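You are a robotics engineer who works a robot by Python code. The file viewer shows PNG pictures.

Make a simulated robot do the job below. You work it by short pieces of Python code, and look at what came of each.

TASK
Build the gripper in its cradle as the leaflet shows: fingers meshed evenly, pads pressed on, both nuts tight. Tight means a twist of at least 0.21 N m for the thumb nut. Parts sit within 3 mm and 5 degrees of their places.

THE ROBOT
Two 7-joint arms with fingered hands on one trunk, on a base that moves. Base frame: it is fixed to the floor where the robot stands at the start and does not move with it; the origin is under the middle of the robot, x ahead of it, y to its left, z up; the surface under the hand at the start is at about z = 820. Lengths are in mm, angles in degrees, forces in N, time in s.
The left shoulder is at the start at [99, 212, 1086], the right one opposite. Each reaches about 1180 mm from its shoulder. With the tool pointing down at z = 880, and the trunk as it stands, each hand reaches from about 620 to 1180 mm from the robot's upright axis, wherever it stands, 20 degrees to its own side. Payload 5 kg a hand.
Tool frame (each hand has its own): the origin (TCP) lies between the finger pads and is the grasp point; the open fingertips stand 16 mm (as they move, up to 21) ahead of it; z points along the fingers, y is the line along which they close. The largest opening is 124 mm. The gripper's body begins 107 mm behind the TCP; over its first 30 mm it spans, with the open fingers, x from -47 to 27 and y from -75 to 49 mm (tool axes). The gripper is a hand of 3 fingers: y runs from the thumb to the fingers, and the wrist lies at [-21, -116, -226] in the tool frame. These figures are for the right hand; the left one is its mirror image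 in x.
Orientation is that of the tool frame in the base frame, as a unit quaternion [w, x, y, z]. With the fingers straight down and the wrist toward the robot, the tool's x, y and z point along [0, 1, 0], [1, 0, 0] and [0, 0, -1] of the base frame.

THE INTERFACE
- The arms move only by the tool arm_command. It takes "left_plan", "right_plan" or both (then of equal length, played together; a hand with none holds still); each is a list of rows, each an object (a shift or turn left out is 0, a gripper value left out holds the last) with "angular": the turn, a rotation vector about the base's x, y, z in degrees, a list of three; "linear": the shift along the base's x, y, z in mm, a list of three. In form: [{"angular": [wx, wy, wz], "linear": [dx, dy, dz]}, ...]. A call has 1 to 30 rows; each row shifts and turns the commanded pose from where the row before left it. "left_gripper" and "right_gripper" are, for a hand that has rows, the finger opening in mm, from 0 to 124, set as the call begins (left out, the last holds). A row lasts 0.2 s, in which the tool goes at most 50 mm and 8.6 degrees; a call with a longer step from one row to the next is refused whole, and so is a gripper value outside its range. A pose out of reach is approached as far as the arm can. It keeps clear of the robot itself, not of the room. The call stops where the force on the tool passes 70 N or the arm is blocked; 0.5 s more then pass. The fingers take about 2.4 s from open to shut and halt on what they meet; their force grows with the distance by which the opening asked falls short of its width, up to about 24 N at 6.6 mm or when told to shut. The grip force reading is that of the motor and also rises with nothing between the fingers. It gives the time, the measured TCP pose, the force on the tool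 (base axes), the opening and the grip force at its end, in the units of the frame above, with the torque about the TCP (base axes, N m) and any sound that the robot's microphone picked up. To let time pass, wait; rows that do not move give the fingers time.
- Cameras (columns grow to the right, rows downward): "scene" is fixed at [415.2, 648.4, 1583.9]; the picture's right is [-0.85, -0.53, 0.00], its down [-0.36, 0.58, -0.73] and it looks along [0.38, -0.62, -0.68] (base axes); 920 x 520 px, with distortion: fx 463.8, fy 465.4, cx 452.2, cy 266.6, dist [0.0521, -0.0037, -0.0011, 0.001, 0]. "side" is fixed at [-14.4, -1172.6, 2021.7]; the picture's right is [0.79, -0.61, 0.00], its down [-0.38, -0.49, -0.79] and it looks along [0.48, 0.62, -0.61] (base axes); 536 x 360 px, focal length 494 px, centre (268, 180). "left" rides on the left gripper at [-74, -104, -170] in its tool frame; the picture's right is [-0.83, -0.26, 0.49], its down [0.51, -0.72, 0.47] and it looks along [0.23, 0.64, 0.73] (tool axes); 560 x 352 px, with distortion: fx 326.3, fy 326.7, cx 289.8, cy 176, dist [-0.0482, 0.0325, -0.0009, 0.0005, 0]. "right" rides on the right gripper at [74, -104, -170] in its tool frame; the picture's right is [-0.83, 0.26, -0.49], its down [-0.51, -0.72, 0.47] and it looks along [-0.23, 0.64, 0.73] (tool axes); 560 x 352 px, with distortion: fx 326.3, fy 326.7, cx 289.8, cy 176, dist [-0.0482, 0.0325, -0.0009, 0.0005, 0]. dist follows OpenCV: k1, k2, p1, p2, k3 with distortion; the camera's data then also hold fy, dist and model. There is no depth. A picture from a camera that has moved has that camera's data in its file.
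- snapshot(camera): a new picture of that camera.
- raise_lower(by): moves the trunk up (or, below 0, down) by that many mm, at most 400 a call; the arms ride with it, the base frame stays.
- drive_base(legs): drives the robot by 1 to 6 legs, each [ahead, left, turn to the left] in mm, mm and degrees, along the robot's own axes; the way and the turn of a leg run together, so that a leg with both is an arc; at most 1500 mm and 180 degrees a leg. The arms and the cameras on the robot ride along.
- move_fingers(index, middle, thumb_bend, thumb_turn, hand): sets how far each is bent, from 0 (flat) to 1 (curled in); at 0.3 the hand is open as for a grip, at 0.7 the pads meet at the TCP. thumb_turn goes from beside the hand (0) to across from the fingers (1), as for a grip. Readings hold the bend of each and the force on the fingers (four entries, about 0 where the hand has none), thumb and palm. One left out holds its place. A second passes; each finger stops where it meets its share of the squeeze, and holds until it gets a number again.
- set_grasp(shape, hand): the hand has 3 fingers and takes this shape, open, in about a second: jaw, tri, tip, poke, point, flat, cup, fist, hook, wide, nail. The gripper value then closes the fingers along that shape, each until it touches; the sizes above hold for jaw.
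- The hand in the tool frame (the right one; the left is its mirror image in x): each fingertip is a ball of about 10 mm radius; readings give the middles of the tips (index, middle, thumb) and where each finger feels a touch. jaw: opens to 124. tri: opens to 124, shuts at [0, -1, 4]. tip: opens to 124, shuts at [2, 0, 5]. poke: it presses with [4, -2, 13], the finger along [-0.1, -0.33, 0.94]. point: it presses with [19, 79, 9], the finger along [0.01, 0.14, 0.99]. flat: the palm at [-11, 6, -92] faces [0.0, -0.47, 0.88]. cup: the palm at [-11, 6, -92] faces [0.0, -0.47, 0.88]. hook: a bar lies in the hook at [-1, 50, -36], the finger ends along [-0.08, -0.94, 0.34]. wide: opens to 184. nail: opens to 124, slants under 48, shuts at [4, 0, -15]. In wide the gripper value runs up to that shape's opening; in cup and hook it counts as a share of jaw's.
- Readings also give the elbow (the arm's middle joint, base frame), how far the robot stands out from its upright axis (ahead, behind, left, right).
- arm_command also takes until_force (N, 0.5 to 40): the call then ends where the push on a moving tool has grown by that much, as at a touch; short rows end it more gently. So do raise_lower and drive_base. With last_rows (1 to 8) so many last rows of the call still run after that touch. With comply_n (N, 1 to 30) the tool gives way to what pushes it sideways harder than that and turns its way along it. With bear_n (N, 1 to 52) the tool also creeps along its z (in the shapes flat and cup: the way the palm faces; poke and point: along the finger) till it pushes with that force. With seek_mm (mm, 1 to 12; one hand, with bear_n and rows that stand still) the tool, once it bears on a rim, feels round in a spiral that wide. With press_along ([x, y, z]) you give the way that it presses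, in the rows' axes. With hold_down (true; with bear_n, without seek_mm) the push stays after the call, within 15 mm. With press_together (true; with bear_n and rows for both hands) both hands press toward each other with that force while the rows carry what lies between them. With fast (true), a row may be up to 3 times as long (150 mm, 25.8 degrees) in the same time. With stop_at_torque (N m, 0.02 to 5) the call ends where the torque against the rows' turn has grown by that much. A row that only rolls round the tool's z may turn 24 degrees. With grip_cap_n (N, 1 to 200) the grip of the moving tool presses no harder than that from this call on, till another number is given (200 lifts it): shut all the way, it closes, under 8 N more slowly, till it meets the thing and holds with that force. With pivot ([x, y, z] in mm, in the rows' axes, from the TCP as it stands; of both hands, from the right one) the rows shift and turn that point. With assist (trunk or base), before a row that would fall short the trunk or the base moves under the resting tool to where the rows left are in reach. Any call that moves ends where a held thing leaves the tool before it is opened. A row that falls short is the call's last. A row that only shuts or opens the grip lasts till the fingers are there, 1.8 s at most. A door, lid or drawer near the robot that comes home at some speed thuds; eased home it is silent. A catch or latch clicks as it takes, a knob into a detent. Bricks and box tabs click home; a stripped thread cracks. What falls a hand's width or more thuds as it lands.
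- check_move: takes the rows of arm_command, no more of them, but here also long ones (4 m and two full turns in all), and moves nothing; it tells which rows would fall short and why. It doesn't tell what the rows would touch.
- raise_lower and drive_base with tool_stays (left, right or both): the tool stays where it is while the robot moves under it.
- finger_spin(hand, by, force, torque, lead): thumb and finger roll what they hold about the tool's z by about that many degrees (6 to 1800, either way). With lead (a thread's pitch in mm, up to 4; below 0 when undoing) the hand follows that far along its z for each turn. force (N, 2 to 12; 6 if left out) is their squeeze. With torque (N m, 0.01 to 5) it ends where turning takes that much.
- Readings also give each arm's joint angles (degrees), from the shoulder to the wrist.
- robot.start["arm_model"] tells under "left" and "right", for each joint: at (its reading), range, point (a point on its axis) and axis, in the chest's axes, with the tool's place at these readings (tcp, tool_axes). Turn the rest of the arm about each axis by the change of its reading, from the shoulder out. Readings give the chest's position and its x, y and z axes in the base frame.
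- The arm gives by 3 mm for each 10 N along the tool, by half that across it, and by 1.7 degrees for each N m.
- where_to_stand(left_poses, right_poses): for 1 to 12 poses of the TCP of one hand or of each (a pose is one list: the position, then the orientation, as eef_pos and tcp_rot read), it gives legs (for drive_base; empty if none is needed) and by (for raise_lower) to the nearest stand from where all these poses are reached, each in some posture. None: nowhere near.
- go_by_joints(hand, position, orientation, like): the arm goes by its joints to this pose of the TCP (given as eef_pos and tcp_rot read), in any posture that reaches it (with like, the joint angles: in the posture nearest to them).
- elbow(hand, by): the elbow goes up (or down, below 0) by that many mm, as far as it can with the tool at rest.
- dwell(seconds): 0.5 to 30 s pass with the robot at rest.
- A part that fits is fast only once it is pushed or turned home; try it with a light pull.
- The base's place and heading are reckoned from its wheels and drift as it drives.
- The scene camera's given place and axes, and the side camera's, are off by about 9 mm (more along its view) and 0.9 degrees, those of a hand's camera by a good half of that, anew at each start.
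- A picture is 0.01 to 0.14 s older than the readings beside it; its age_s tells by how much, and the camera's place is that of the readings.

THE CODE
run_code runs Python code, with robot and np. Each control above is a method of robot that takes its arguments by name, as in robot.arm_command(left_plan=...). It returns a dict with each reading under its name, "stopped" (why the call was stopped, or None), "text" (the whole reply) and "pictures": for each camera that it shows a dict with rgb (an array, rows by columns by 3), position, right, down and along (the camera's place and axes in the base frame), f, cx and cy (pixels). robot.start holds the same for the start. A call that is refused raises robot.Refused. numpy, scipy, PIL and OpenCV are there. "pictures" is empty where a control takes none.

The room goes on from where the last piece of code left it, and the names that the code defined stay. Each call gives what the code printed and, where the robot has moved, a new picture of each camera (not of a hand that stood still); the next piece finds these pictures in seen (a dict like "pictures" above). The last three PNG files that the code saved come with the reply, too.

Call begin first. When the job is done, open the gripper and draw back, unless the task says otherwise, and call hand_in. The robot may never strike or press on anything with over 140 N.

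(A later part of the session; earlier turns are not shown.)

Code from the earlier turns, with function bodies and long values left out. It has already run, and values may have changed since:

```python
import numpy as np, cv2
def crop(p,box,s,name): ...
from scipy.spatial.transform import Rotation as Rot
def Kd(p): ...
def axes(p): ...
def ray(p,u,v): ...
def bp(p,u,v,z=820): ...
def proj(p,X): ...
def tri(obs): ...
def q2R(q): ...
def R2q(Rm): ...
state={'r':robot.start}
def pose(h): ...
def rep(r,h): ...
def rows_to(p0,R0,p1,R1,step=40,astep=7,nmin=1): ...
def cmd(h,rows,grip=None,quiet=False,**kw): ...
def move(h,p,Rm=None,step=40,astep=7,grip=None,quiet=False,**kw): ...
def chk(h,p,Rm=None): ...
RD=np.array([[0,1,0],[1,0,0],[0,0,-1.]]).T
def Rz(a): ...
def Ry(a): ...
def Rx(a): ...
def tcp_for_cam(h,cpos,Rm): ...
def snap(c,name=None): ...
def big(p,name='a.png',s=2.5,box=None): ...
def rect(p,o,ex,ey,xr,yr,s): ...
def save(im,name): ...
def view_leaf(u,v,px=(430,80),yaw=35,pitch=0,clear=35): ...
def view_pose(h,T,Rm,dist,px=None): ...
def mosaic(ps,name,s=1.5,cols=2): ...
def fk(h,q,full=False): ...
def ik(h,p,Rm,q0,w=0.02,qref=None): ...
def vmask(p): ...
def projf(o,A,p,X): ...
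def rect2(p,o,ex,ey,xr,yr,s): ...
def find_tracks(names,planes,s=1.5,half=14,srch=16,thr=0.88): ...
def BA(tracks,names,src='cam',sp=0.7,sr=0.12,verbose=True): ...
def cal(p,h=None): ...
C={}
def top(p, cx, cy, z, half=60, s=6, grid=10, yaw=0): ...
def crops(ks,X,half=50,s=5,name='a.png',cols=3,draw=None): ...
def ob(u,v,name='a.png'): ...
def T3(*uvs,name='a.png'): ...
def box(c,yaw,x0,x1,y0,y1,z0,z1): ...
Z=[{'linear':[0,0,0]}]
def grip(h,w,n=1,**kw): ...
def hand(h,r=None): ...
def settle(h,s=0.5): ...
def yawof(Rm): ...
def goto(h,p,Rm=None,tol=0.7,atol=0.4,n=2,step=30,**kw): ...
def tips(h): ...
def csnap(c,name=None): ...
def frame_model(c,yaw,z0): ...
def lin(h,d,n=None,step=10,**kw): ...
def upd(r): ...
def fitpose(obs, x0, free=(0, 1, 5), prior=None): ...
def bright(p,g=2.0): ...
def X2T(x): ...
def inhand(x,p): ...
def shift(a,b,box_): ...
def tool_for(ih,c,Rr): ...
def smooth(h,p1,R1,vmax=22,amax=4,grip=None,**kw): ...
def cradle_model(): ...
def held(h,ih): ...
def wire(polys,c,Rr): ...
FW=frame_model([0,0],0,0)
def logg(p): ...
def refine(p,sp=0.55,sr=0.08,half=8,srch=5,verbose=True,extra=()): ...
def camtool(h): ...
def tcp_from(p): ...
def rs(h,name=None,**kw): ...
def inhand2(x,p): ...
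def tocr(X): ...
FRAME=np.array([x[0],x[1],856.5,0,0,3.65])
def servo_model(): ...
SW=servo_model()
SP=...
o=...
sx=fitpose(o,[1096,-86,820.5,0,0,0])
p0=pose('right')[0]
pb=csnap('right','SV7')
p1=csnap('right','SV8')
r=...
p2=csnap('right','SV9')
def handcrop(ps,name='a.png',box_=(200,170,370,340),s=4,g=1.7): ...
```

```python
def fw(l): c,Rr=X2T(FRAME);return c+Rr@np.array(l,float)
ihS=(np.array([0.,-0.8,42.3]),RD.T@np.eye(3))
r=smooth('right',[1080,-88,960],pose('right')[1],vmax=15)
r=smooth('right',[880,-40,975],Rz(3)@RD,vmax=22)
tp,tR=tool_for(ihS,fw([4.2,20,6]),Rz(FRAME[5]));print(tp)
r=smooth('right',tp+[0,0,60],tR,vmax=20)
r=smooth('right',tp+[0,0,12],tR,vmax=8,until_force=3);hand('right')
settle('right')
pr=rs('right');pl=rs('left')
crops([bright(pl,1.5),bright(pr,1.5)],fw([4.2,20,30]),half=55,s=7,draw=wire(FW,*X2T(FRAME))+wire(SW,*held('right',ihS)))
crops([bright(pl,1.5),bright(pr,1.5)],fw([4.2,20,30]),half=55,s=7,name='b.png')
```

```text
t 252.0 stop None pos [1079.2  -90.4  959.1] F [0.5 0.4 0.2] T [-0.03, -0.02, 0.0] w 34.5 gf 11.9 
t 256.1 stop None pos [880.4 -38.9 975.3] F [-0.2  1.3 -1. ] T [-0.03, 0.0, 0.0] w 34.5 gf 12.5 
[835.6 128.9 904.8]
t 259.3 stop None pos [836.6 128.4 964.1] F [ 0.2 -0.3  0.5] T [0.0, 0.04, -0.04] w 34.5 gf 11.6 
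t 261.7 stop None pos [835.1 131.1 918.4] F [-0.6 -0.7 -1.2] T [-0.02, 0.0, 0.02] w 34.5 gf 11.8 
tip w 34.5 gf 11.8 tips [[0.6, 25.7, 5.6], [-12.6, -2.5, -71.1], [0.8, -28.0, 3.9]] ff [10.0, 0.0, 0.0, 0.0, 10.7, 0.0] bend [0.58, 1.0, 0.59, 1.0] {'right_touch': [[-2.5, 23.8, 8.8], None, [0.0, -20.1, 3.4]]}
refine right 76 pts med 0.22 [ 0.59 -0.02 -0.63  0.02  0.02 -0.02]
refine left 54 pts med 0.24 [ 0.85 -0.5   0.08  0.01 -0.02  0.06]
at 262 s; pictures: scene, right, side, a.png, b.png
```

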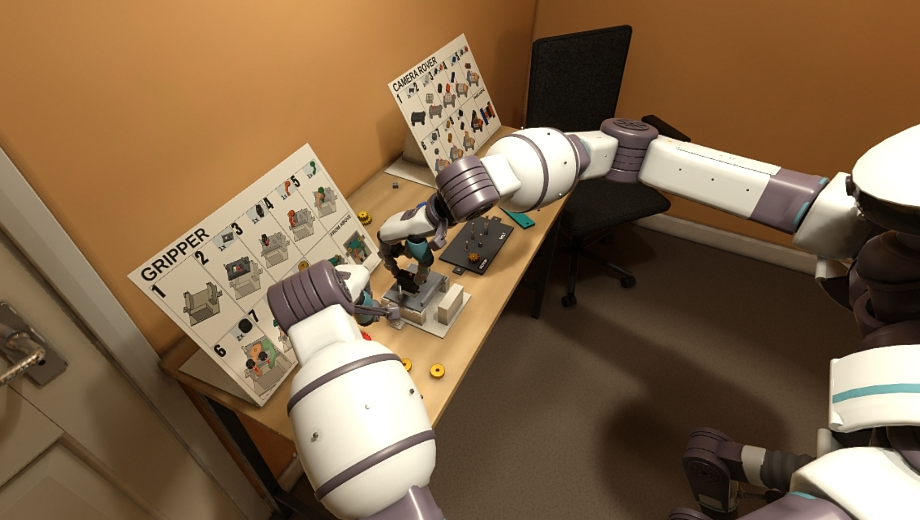

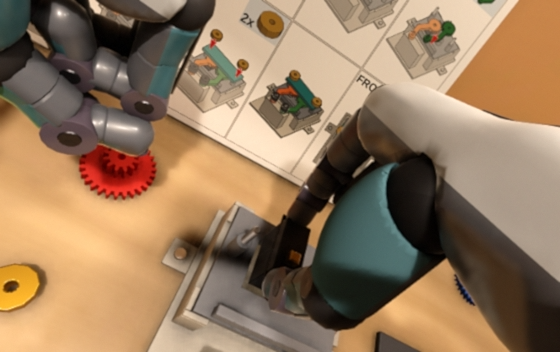

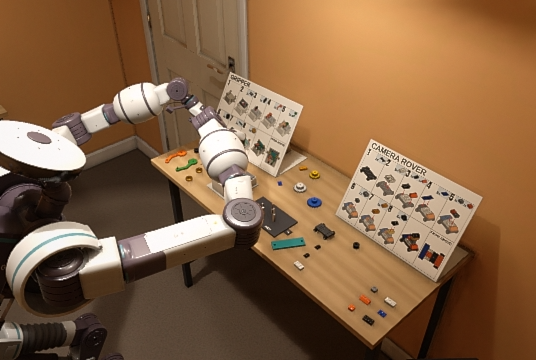

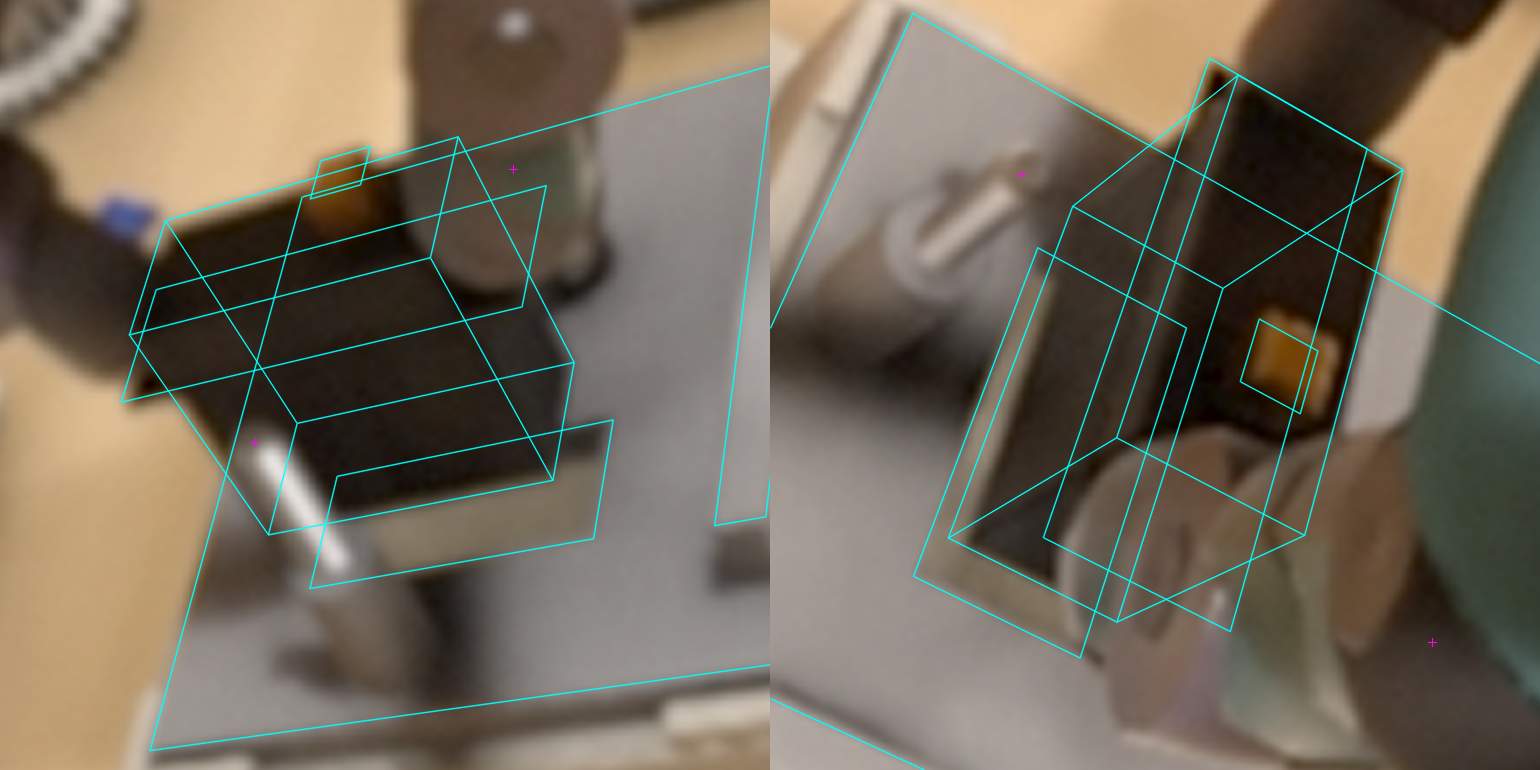

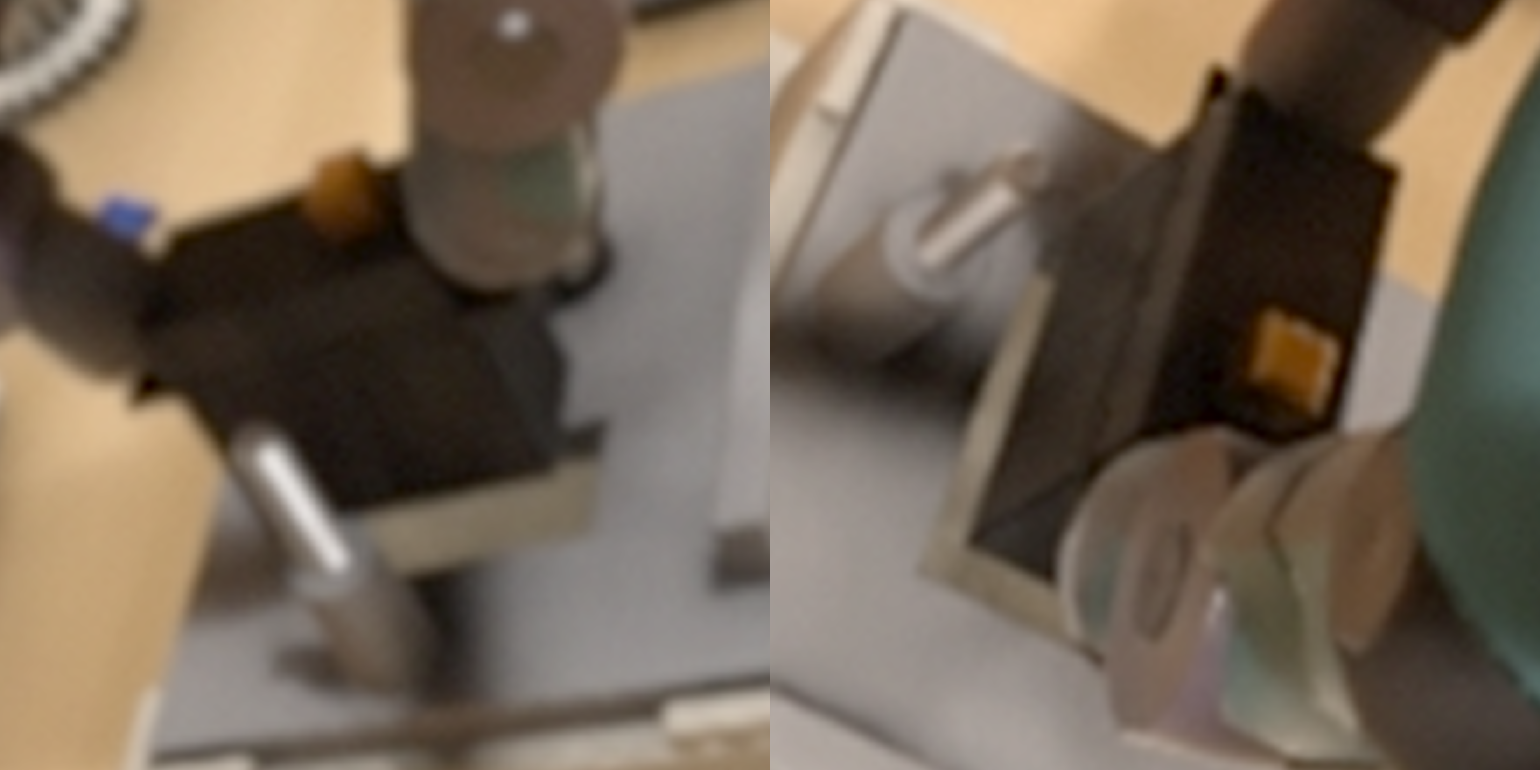

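```python
def shrink(P_,d=0.4):
    return {k:(v if k=='shaft' else (v[0]-d*np.sign(v[0]),v[1]-d*np.sign(v[1]),v[2])) for k,v in P_.items()}
SP2=shrink(SP)
o=[(SP2[k],ob(*uv,'b.png')) for k,uv in [('tabBL',(1216,63)),('tBR',(1399,174)),('tBL',(1242,85)),('bFL',(968,542)),('shaft',(1296,360)),('bBL',(1085,211)),
 ('tabBL',(128,408)),('tBR',(171,234)),('bFL',(553,468)),('bFR',(567,360)),('shaft',(340,171))]]
c,Rr=held('right',ihS)
x=fitpose(o,[*c,0,0,FRAME[5]],free=range(6))
ihS=inhand2(x,pr);print(ihS[0],Rot.from_matrix(RD@ihS[1]).as_rotvec(degrees=True))
crops([bright(pl,1.5),bright(pr,1.5)],fw([4.2,20,30]),half=55,s=7,draw=wire(SW,*X2T(x)))
def infr(X): c,Rr=X2T(FRAME);return Rr.T@(np.array(X)-c)
print(infr(x[:3]))
```

```text
pose [835.46 129.12 874.24  -0.39   0.9    4.96] rms px 0.52
[-1.   0.2 42.9] [-0.   0.9  1.4]
[ 4.9 20.3 17.7]
at 262 s; pictures: a.png
```

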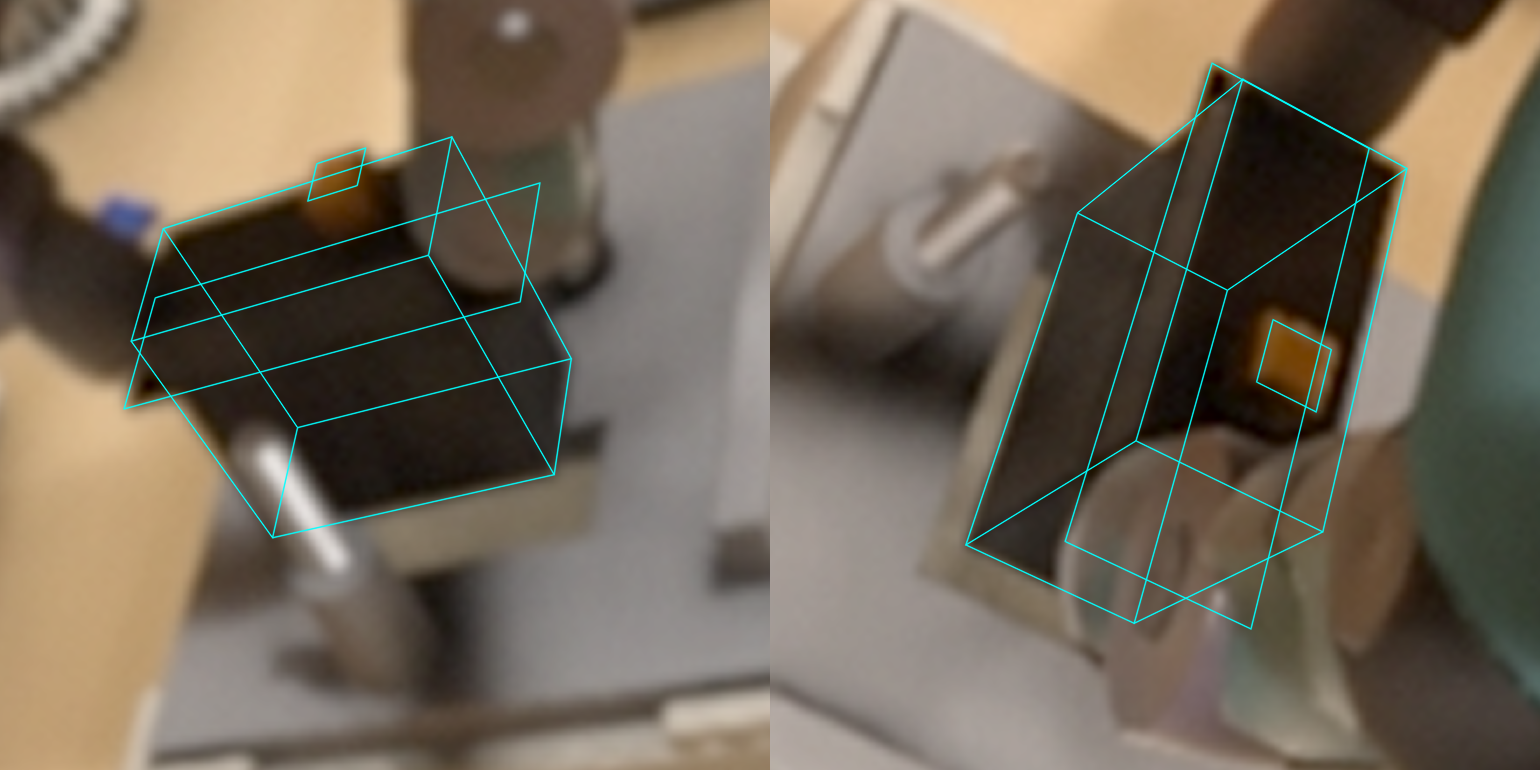

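```python
def objpose(h,ih,verbose=False):
    p=rs(h,verbose=verbose);tp,tR=tcp_from(p);return tp+tR@ih[0],tR@ih[1],tp,p
def align(h,ih,ct,Rt,n=4,tol=0.3,atol=0.4,gain=1.0,dz_ok=1.5):
    for i in range(n+1):
        c,Rr,tp,p=objpose(h,ih)
        d=np.array(ct)-c;rv=Rot.from_matrix(Rt@Rr.T).as_rotvec(degrees=True)
        with np.printoptions(precision=2): print('align',i,'d',d,'rv',rv,'F',np.array(state['r'][h+'_force']))
        if i==n or (np.linalg.norm(d[:2])<tol and abs(d[2])<dz_ok and np.abs(rv).max()<atol): break
        k=int(max(2,np.ceil(np.linalg.norm(d)/4),np.ceil(np.linalg.norm(rv)/2)))
        g=1 if i==0 else gain
        r=cmd(h,[{'linear':(g*d/k).tolist(),'angular':(g*rv/k).tolist()}]*k+Z,pivot=(c-tp).tolist(),quiet=True,until_force=4)
        if r['stopped']: print(r['stopped']);break
        settle(h)
    return c,Rr,p
c,Rr,p=align('right',ihS,fw([4.2,20,9.5]),Rz(FRAME[5]))
```

```text
align 0 d [-0.63 -0.3  -8.25] rv [ 0.38 -0.91 -1.31] F [-0.4 -0.6 -0.9]
align 1 d [0.5  0.65 0.35] rv [-0.04 -0.21 -0.53] F [ 0.4  0.1 -0.8]
align 2 d [0.65 0.43 0.14] rv [ 0.   -0.33  0.03] F [-0.2  0.1 -0.7]
align 3 d [-0.67 -0.08 -0.41] rv [ 0.12  0.4  -0.05] F [-0.4  0.2 -0.3]
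align 4 d [-0.43 -0.56  0.08] rv [-0.3   0.19  0.43] F [ 0.2  0.7 -0.7]
at 268 s; pictures: scene, right, side
```

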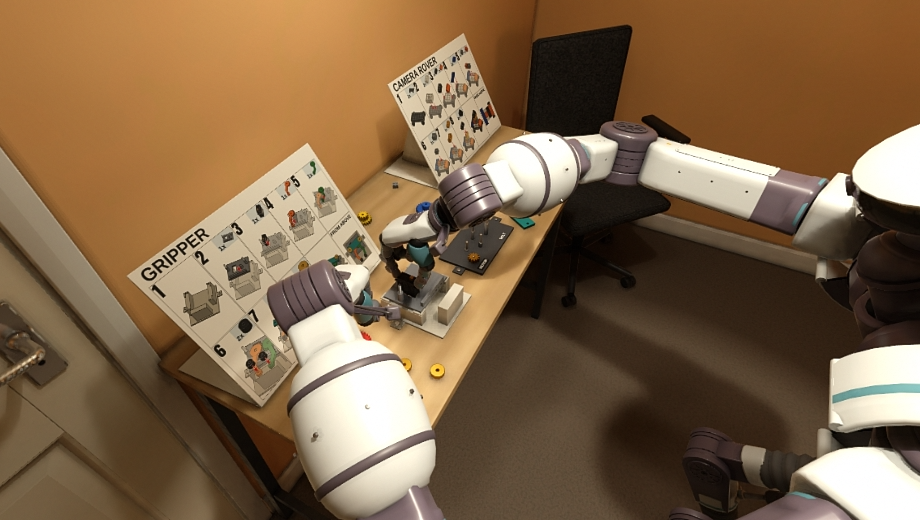

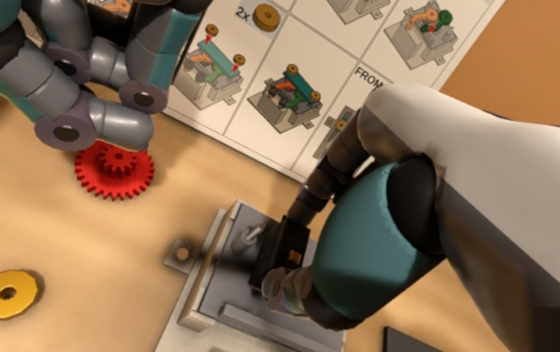

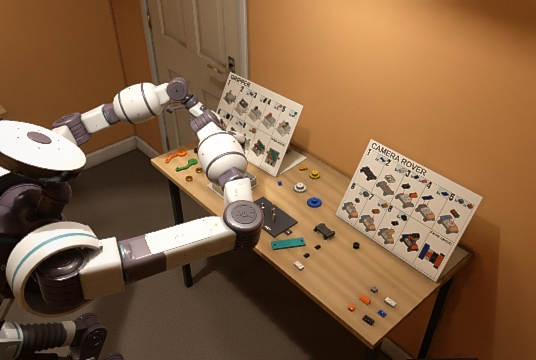

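```python
r=cmd('right',[{'linear':[-0.25,-0.3,-1],'angular':[-0.1,0.1,0.2]}]+[{'linear':[0,0,-1]}]*10,until_force=2.5);hand('right')
settle('right');c,Rr,tp,pr=objpose('right',ihS);print(infr(c),Rot.from_matrix(Rr).as_rotvec(degrees=True),state['r']['right_force'])
pl=rs('left')
crops([bright(pl,1.5),bright(pr,1.5)],fw([4.2,20,20]),half=55,s=7)
```

```text
t 269.4 stop stopped in row 5 (right hand): the force on the tool changed by as much as was asked; the commanded pose now lies on the row's line, as far along as the tool got pos [833.6 130.  906.5] F [ 0.6 -0.9 -1.4] T [-0.05, -0.02, 0.02] w 34.9 gf 11.7 
tip w 34.9 gf 11.7 tips [[0.6, 25.7, 5.6], [-12.6, -2.5, -71.1], [0.8, -28.0, 3.9]] ff [11.4, 0.0, 0.1, 0.0, 12.0, 0.0] bend [0.59, 1.0, 0.59, 1.0] {'right_touch': [[-2.6, 24.2, 10.1], None, [0.2, -20.5, 3.6]]}
[ 4.1 20.2  7.6] [0.  0.3 3.8] [0.4, 0.6, -0.9]
refine left 55 pts med 0.26 [ 0.88 -0.51  0.06  0.01 -0.02  0.06]
at 270 s; pictures: scene, side, a.png
```

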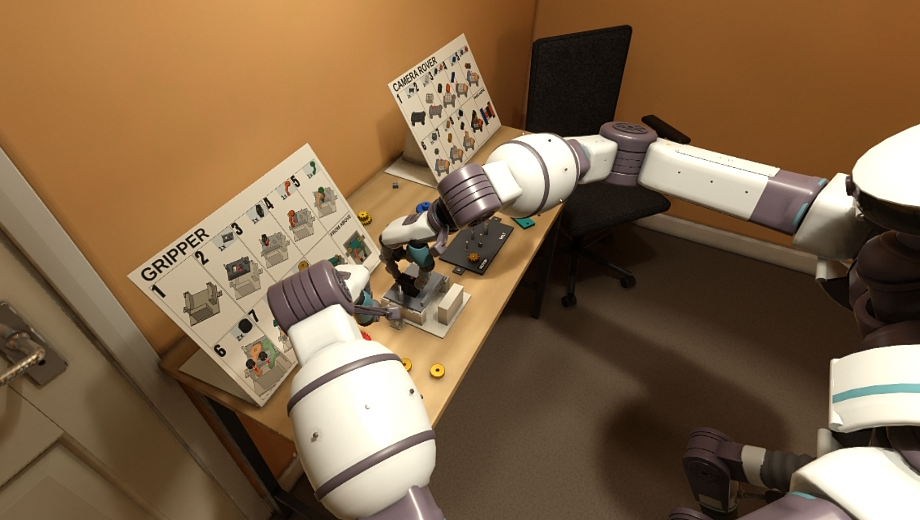

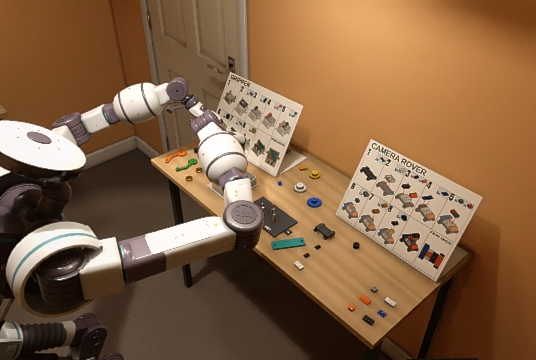

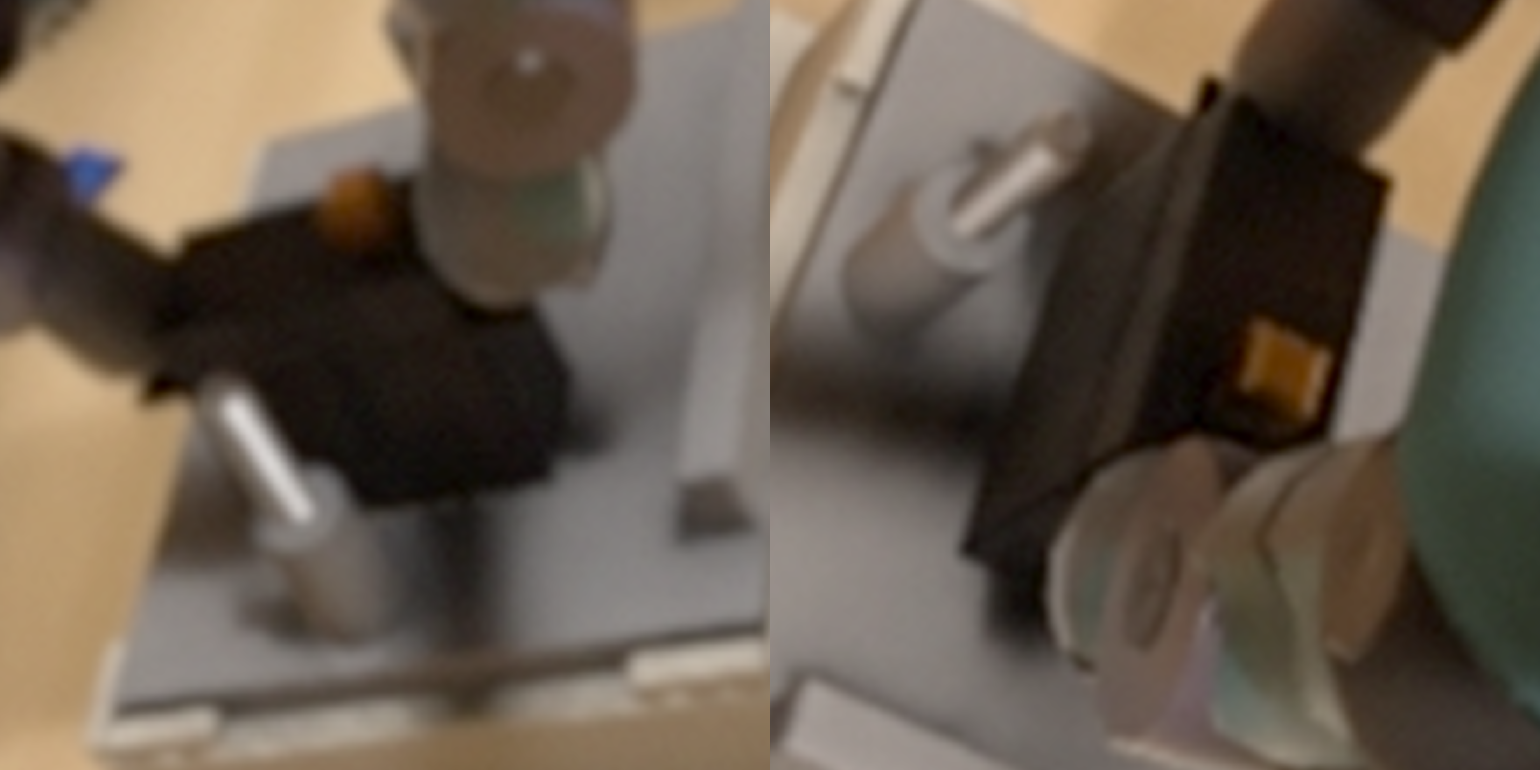

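```python
def circle_rows(rads,per=8,yaw=0.0):
    pts=[np.zeros(3)];k=0
    for rad in rads:
        for j in range(per):
            a=2*np.pi*j/per;pts.append(np.array([rad*np.cos(a),rad*np.sin(a),yaw*np.sin(2*a+0.8*k)]))
        k+=1
    pts.append(np.zeros(3));d=np.diff(pts,axis=0)
    return [{'linear':[v[0],v[1],0],'angular':[0,0,v[2]]} for v in d]
r=cmd('right',Z*3+circle_rows([0.9,1.4],yaw=0.7),bear_n=2);hand('right')
settle('right');c,Rr,tp,pr=objpose('right',ihS);print(infr(c),Rot.from_matrix(Rr).as_rotvec(degrees=True),state['r']['right_force'])
pl=rs('left')
crops([bright(pl,1.5),bright(pr,1.5)],fw([4.2,20,20]),half=55,s=7)
```

```text
t 274.2 stop None pos [835.1 129.3 896.6] F [ 0.7 -0.7 -0.1] T [-0.02, 0.01, 0.01] w 34.3 gf 11.9 
tip w 34.3 gf 11.9 tips [[0.6, 25.7, 5.6], [-12.6, -2.5, -71.1], [0.1, -28.1, 4.1]] ff [11.4, 0.0, 0.0, 0.0, 11.3, 0.0] bend [0.59, 1.0, 0.6, 1.0] {'right_touch': [[-2.8, 24.2, 10.0], None, [0.0, -19.6, 4.5]]}
[ 4.2 20.4 -3.1] [0.  0.3 3.5] [0.0, -0.1, -0.2]
refine left 54 pts med 0.24 [ 0.94 -0.49  0.08  0.01 -0.02  0.05]
at 275 s; pictures: scene, right, side, a.png
```

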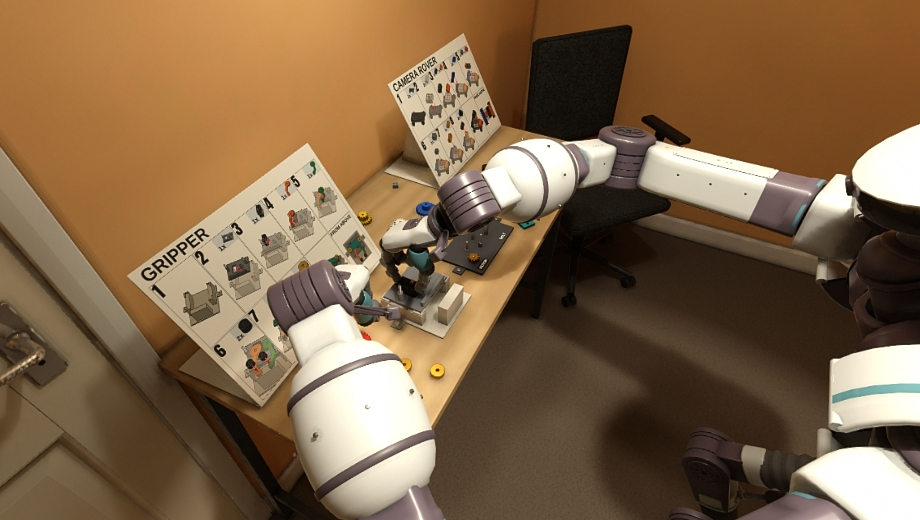

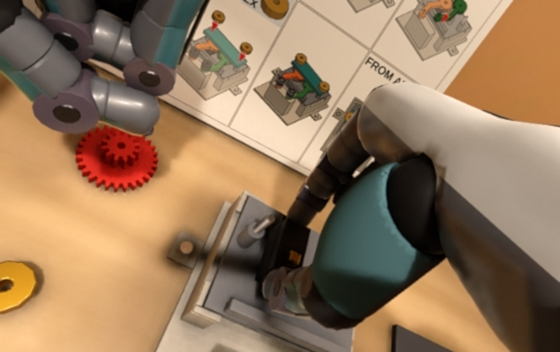

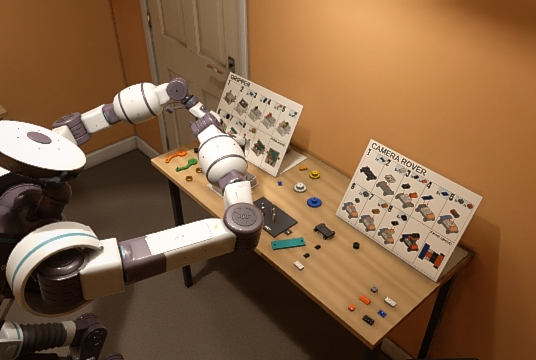

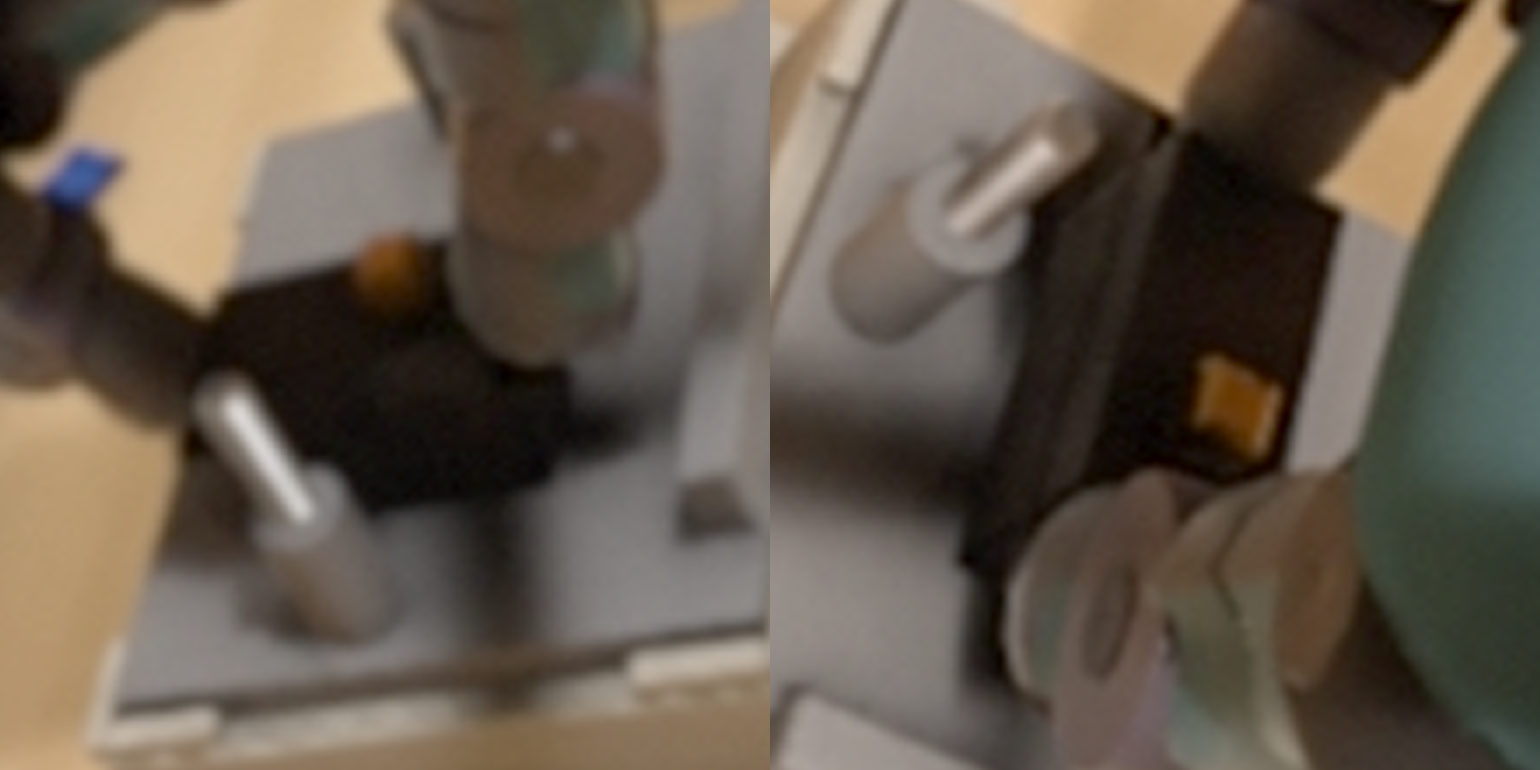

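```python
r=lin('right',[0,0,-20],step=1.5,until_force=4);hand('right')
r=cmd('right',Z*8,bear_n=5);hand('right')
c,Rr,tp,pr=objpose('right',ihS);print(infr(c),Rot.from_matrix(Rr).as_rotvec(degrees=True),state['r']['right_force'])
pl=rs('left')
crops([bright(pl,1.5),bright(pr,1.5)],fw([4.2,20,15]),half=55,s=7)
```

```text
t 278.0 stop stopped in row 14 (right hand): the force on the tool changed by as much as was asked; the commanded pose now lies on the row's line, as far along as the tool got pos [834.  130.8 880.7] F [0.1 0.3 0.2] T [0.02, -0.01, 0.04] w 34.5 gf 11.6 
tip w 34.5 gf 11.6 tips [[0.6, 25.7, 5.6], [-12.6, -2.5, -71.1], [-0.1, -26.5, 2.7]] ff [12.0, 0.1, 0.0, 0.0, 12.4, 0.0] bend [0.58, 1.0, 0.59, 1.0] {'right_touch': [[-2.3, 23.5, 10.2], None, [-0.6, -20.6, 4.6]]}
t 279.8 stop None pos [834.1 130.4 880.6] F [ 1.5 -0.5  5.4] T [0.0, 0.15, 0.01] w 34.0 gf 11.8 
tip w 34.0 gf 11.8 tips [[0.6, 25.7, 5.6], [-12.6, -2.5, -71.1], [-1.1, -28.4, 4.0]] ff [11.4, 0.0, 0.0, 0.0, 16.5, 0.0] bend [0.59, 1.0, 0.6, 1.0] {'right_touch': [[-2.3, 23.6, 9.5], None, [2.2, -23.5, 8.6]]}
[  4.3  20.1 -19.1] [0.1 0.4 3.6] [1.5, -0.5, 5.4]
refine left 54 pts med 0.21 [ 0.93 -0.48  0.09  0.   -0.01  0.05]
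at 280 s; pictures: scene, right, side, a.png
```

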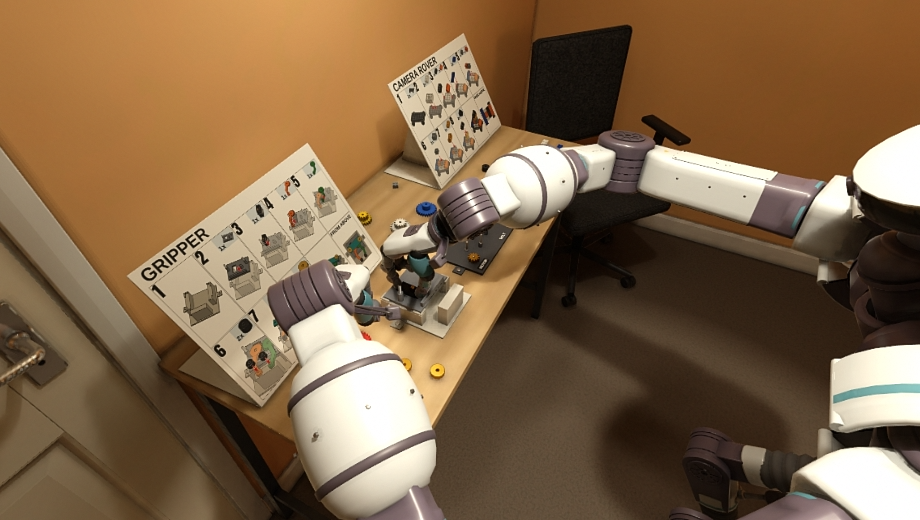

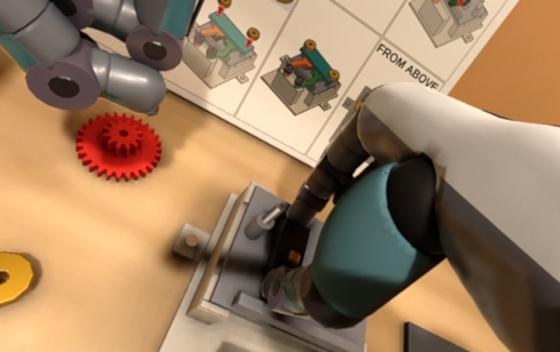

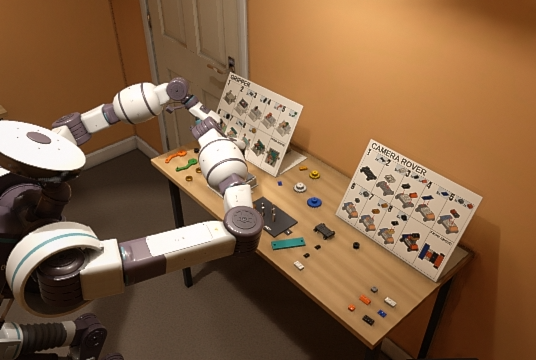

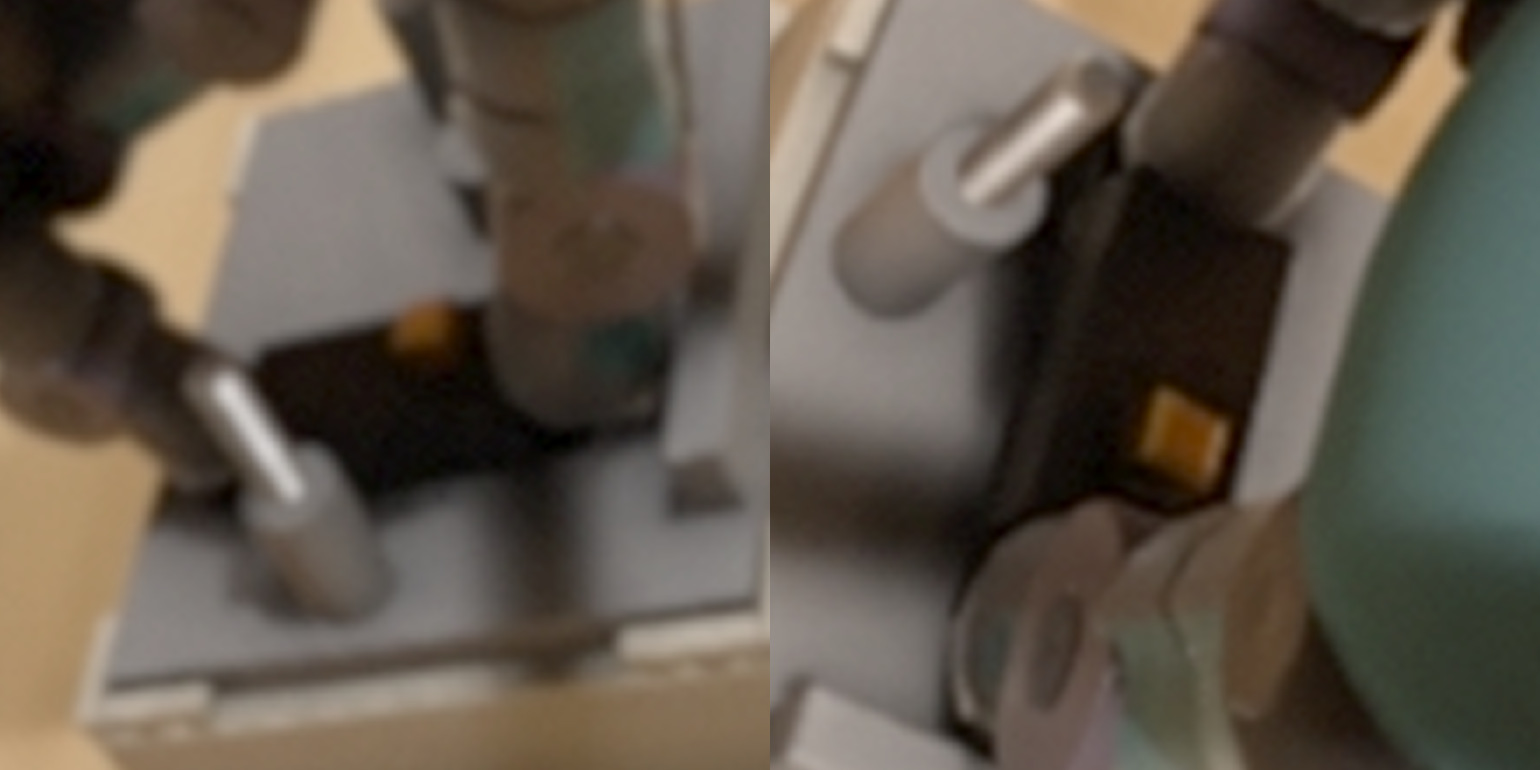

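```python
r=grip('right',42,n=2);rep(r,'right');hand('right')
r=lin('right',[0,0,50],step=6,until_force=4);hand('right')
move('right',[800,30,950],RD,step=25,grip=60);settle('right')
pr=rs('right','SS_r');pl=rs('left','SS_l')
sx=np.array([*fw([4.2,20,-20]),0,0,FRAME[5]])
crops([bright(pl,1.5),bright(pr,1.5)],fw([4.2,20,15]),half=55,s=7,draw=wire(SW,*X2T(sx))+wire(FW,*X2T(FRAME)))
crops([bright(pl,1.5),bright(pr,1.5)],fw([4.2,20,15]),half=55,s=7,name='b.png')
```

```text
t 281.7 stop None pos [836.  129.4 880.2] F [ 3.5 -0.4  0.7] T [-0.02, 0.06, -0.02] w 39.6 gf 0.1 
tip w 39.6 gf 0.1 tips [[0.7, 29.1, 5.3], [-12.6, -2.5, -71.1], [0.5, -30.6, 4.1]] ff [0.0, 0.0, 0.0, 0.0, 4.9, 0.0] bend [0.57, 1.0, 0.57, 1.0] {'right_touch': [None, None, [1.2, -38.6, 6.0]]}
t 284.1 stop None pos [833.5 129.4 927.2] F [-0.3 -0.1 -0.3] T [-0.02, -0.03, 0.0] w 44.1 gf 0.1 
tip w 44.1 gf 0.1 tips [[1.7, 31.1, 5.0], [-13.2, -4.8, -57.7], [1.1, -33.0, 2.6]] ff [0.1, 0.0, 0.0, 0.0, 0.0, 0.1] bend [0.55, 0.93, 0.55, 1.0] {}
t 285.7 stop None pos [800.7  29.5 950.7] F [-1.3 -0.1  0.3] T [-0.02, 0.01, 0.01] w 57.7 gf 0.0 
refine right 109 pts med 0.22 [ 0.41  0.21 -0.28  0.06 -0.02 -0.04]
refine left 70 pts med 0.25 [ 0.88 -0.53 -0.09  0.   -0.04  0.06]
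at 286 s; pictures: scene, right, side, a.png, b.png
```

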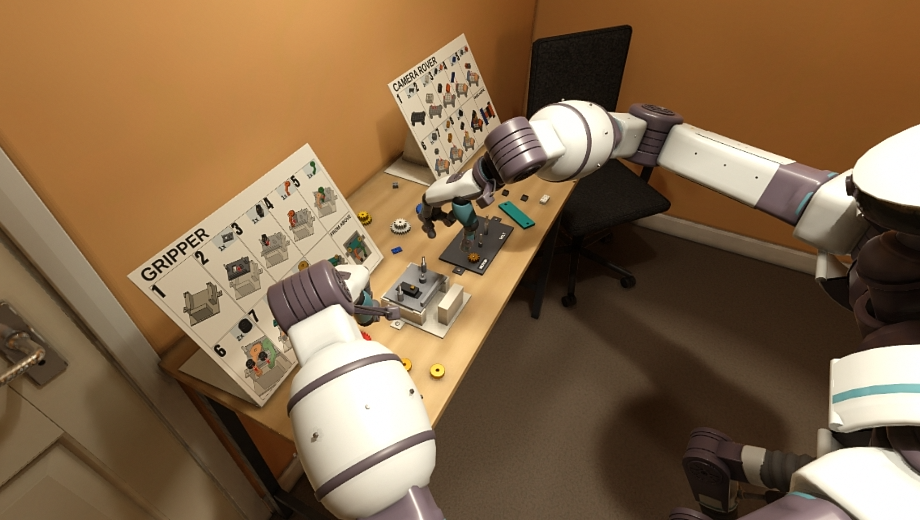

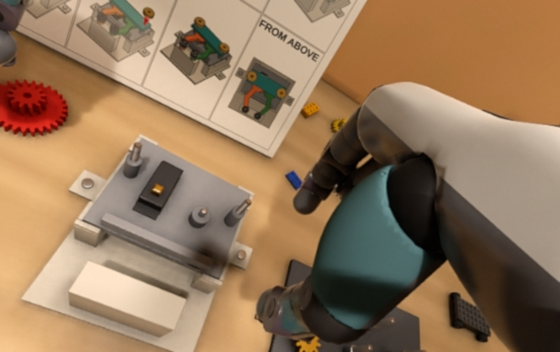

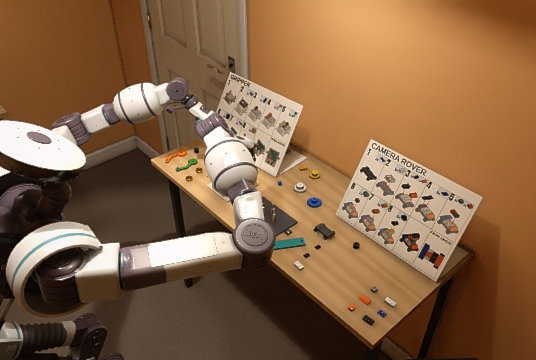

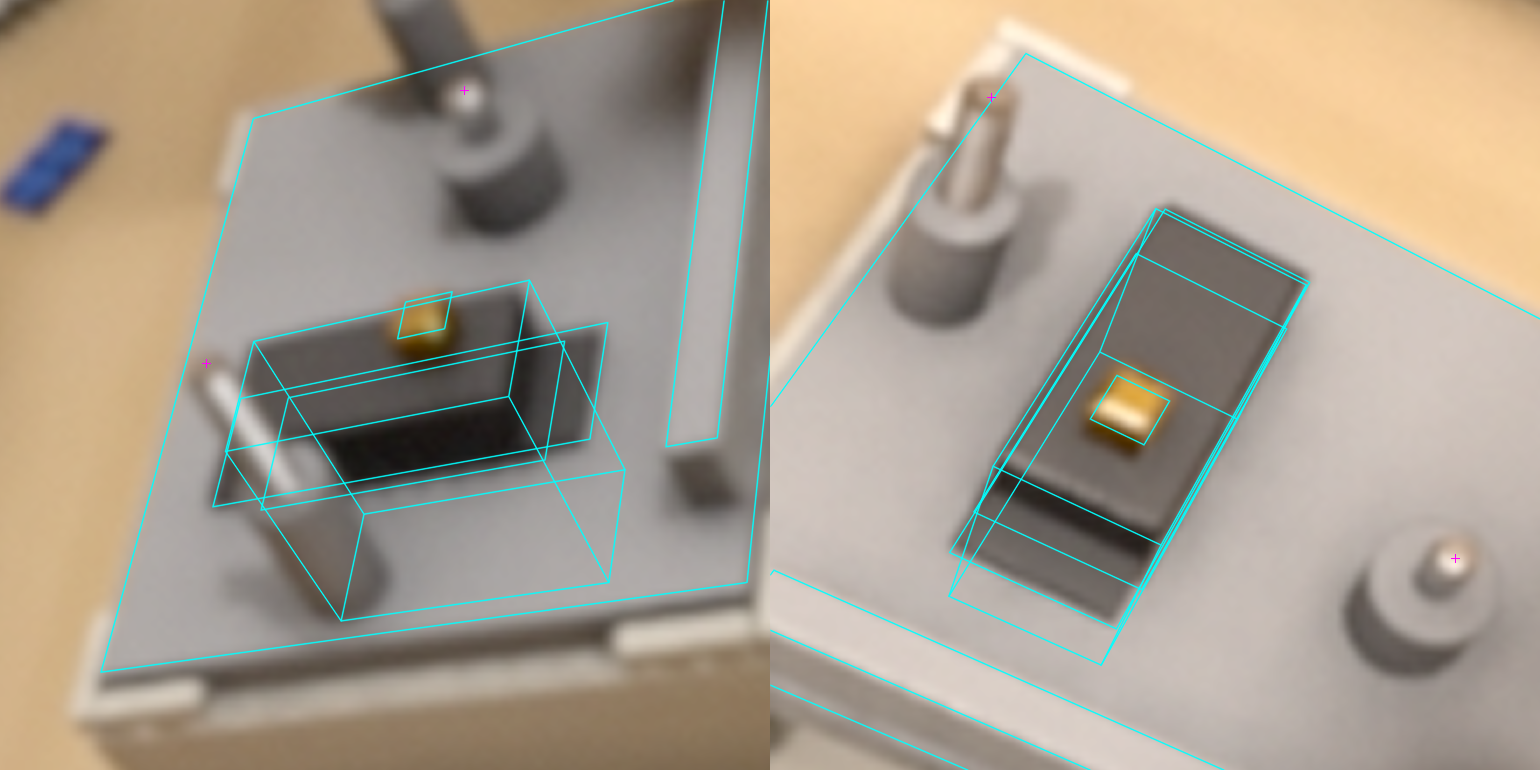

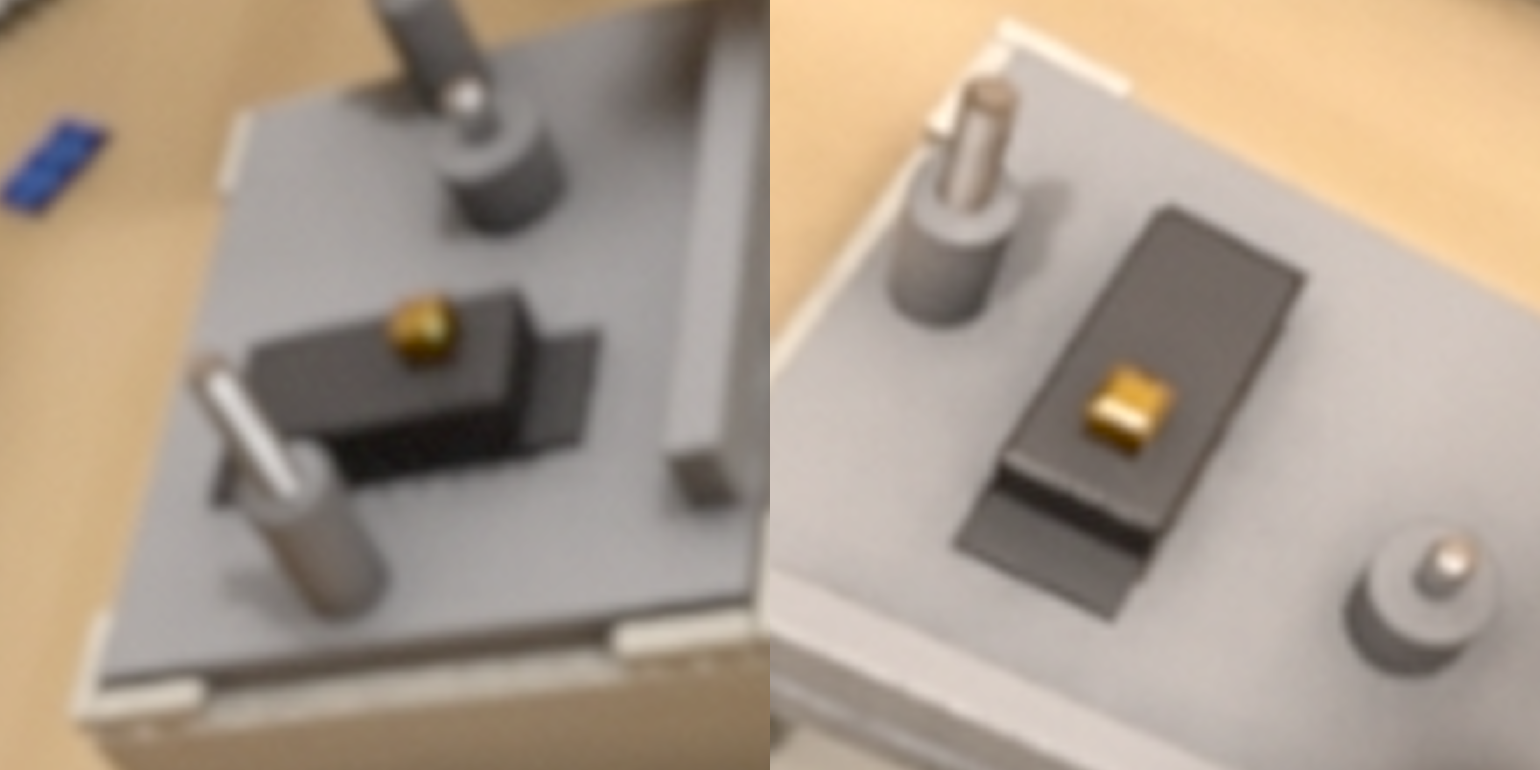

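```python
ims=[top(C[k],730,412,826.5,half=(62,32),s=7,grid=10) for k in ('PV0','PV1')]+[top(C[k],737,326,826.5,half=(62,32),s=7,grid=10) for k in ('PV1','PV2')]
mosaic(ims,'a.png',1,4)
ims=[top(C[k],762.3,417.6,826.5,half=26,s=15,grid=0) for k in ('PV0','PV1')]+[top(C[k],769.3,334,826.5,half=26,s=15,grid=0) for k in ('PV1','PV2')]
mosaic(ims,'b.png',1,2)
```

```text
at 286 s; pictures: a.png, b.png
```

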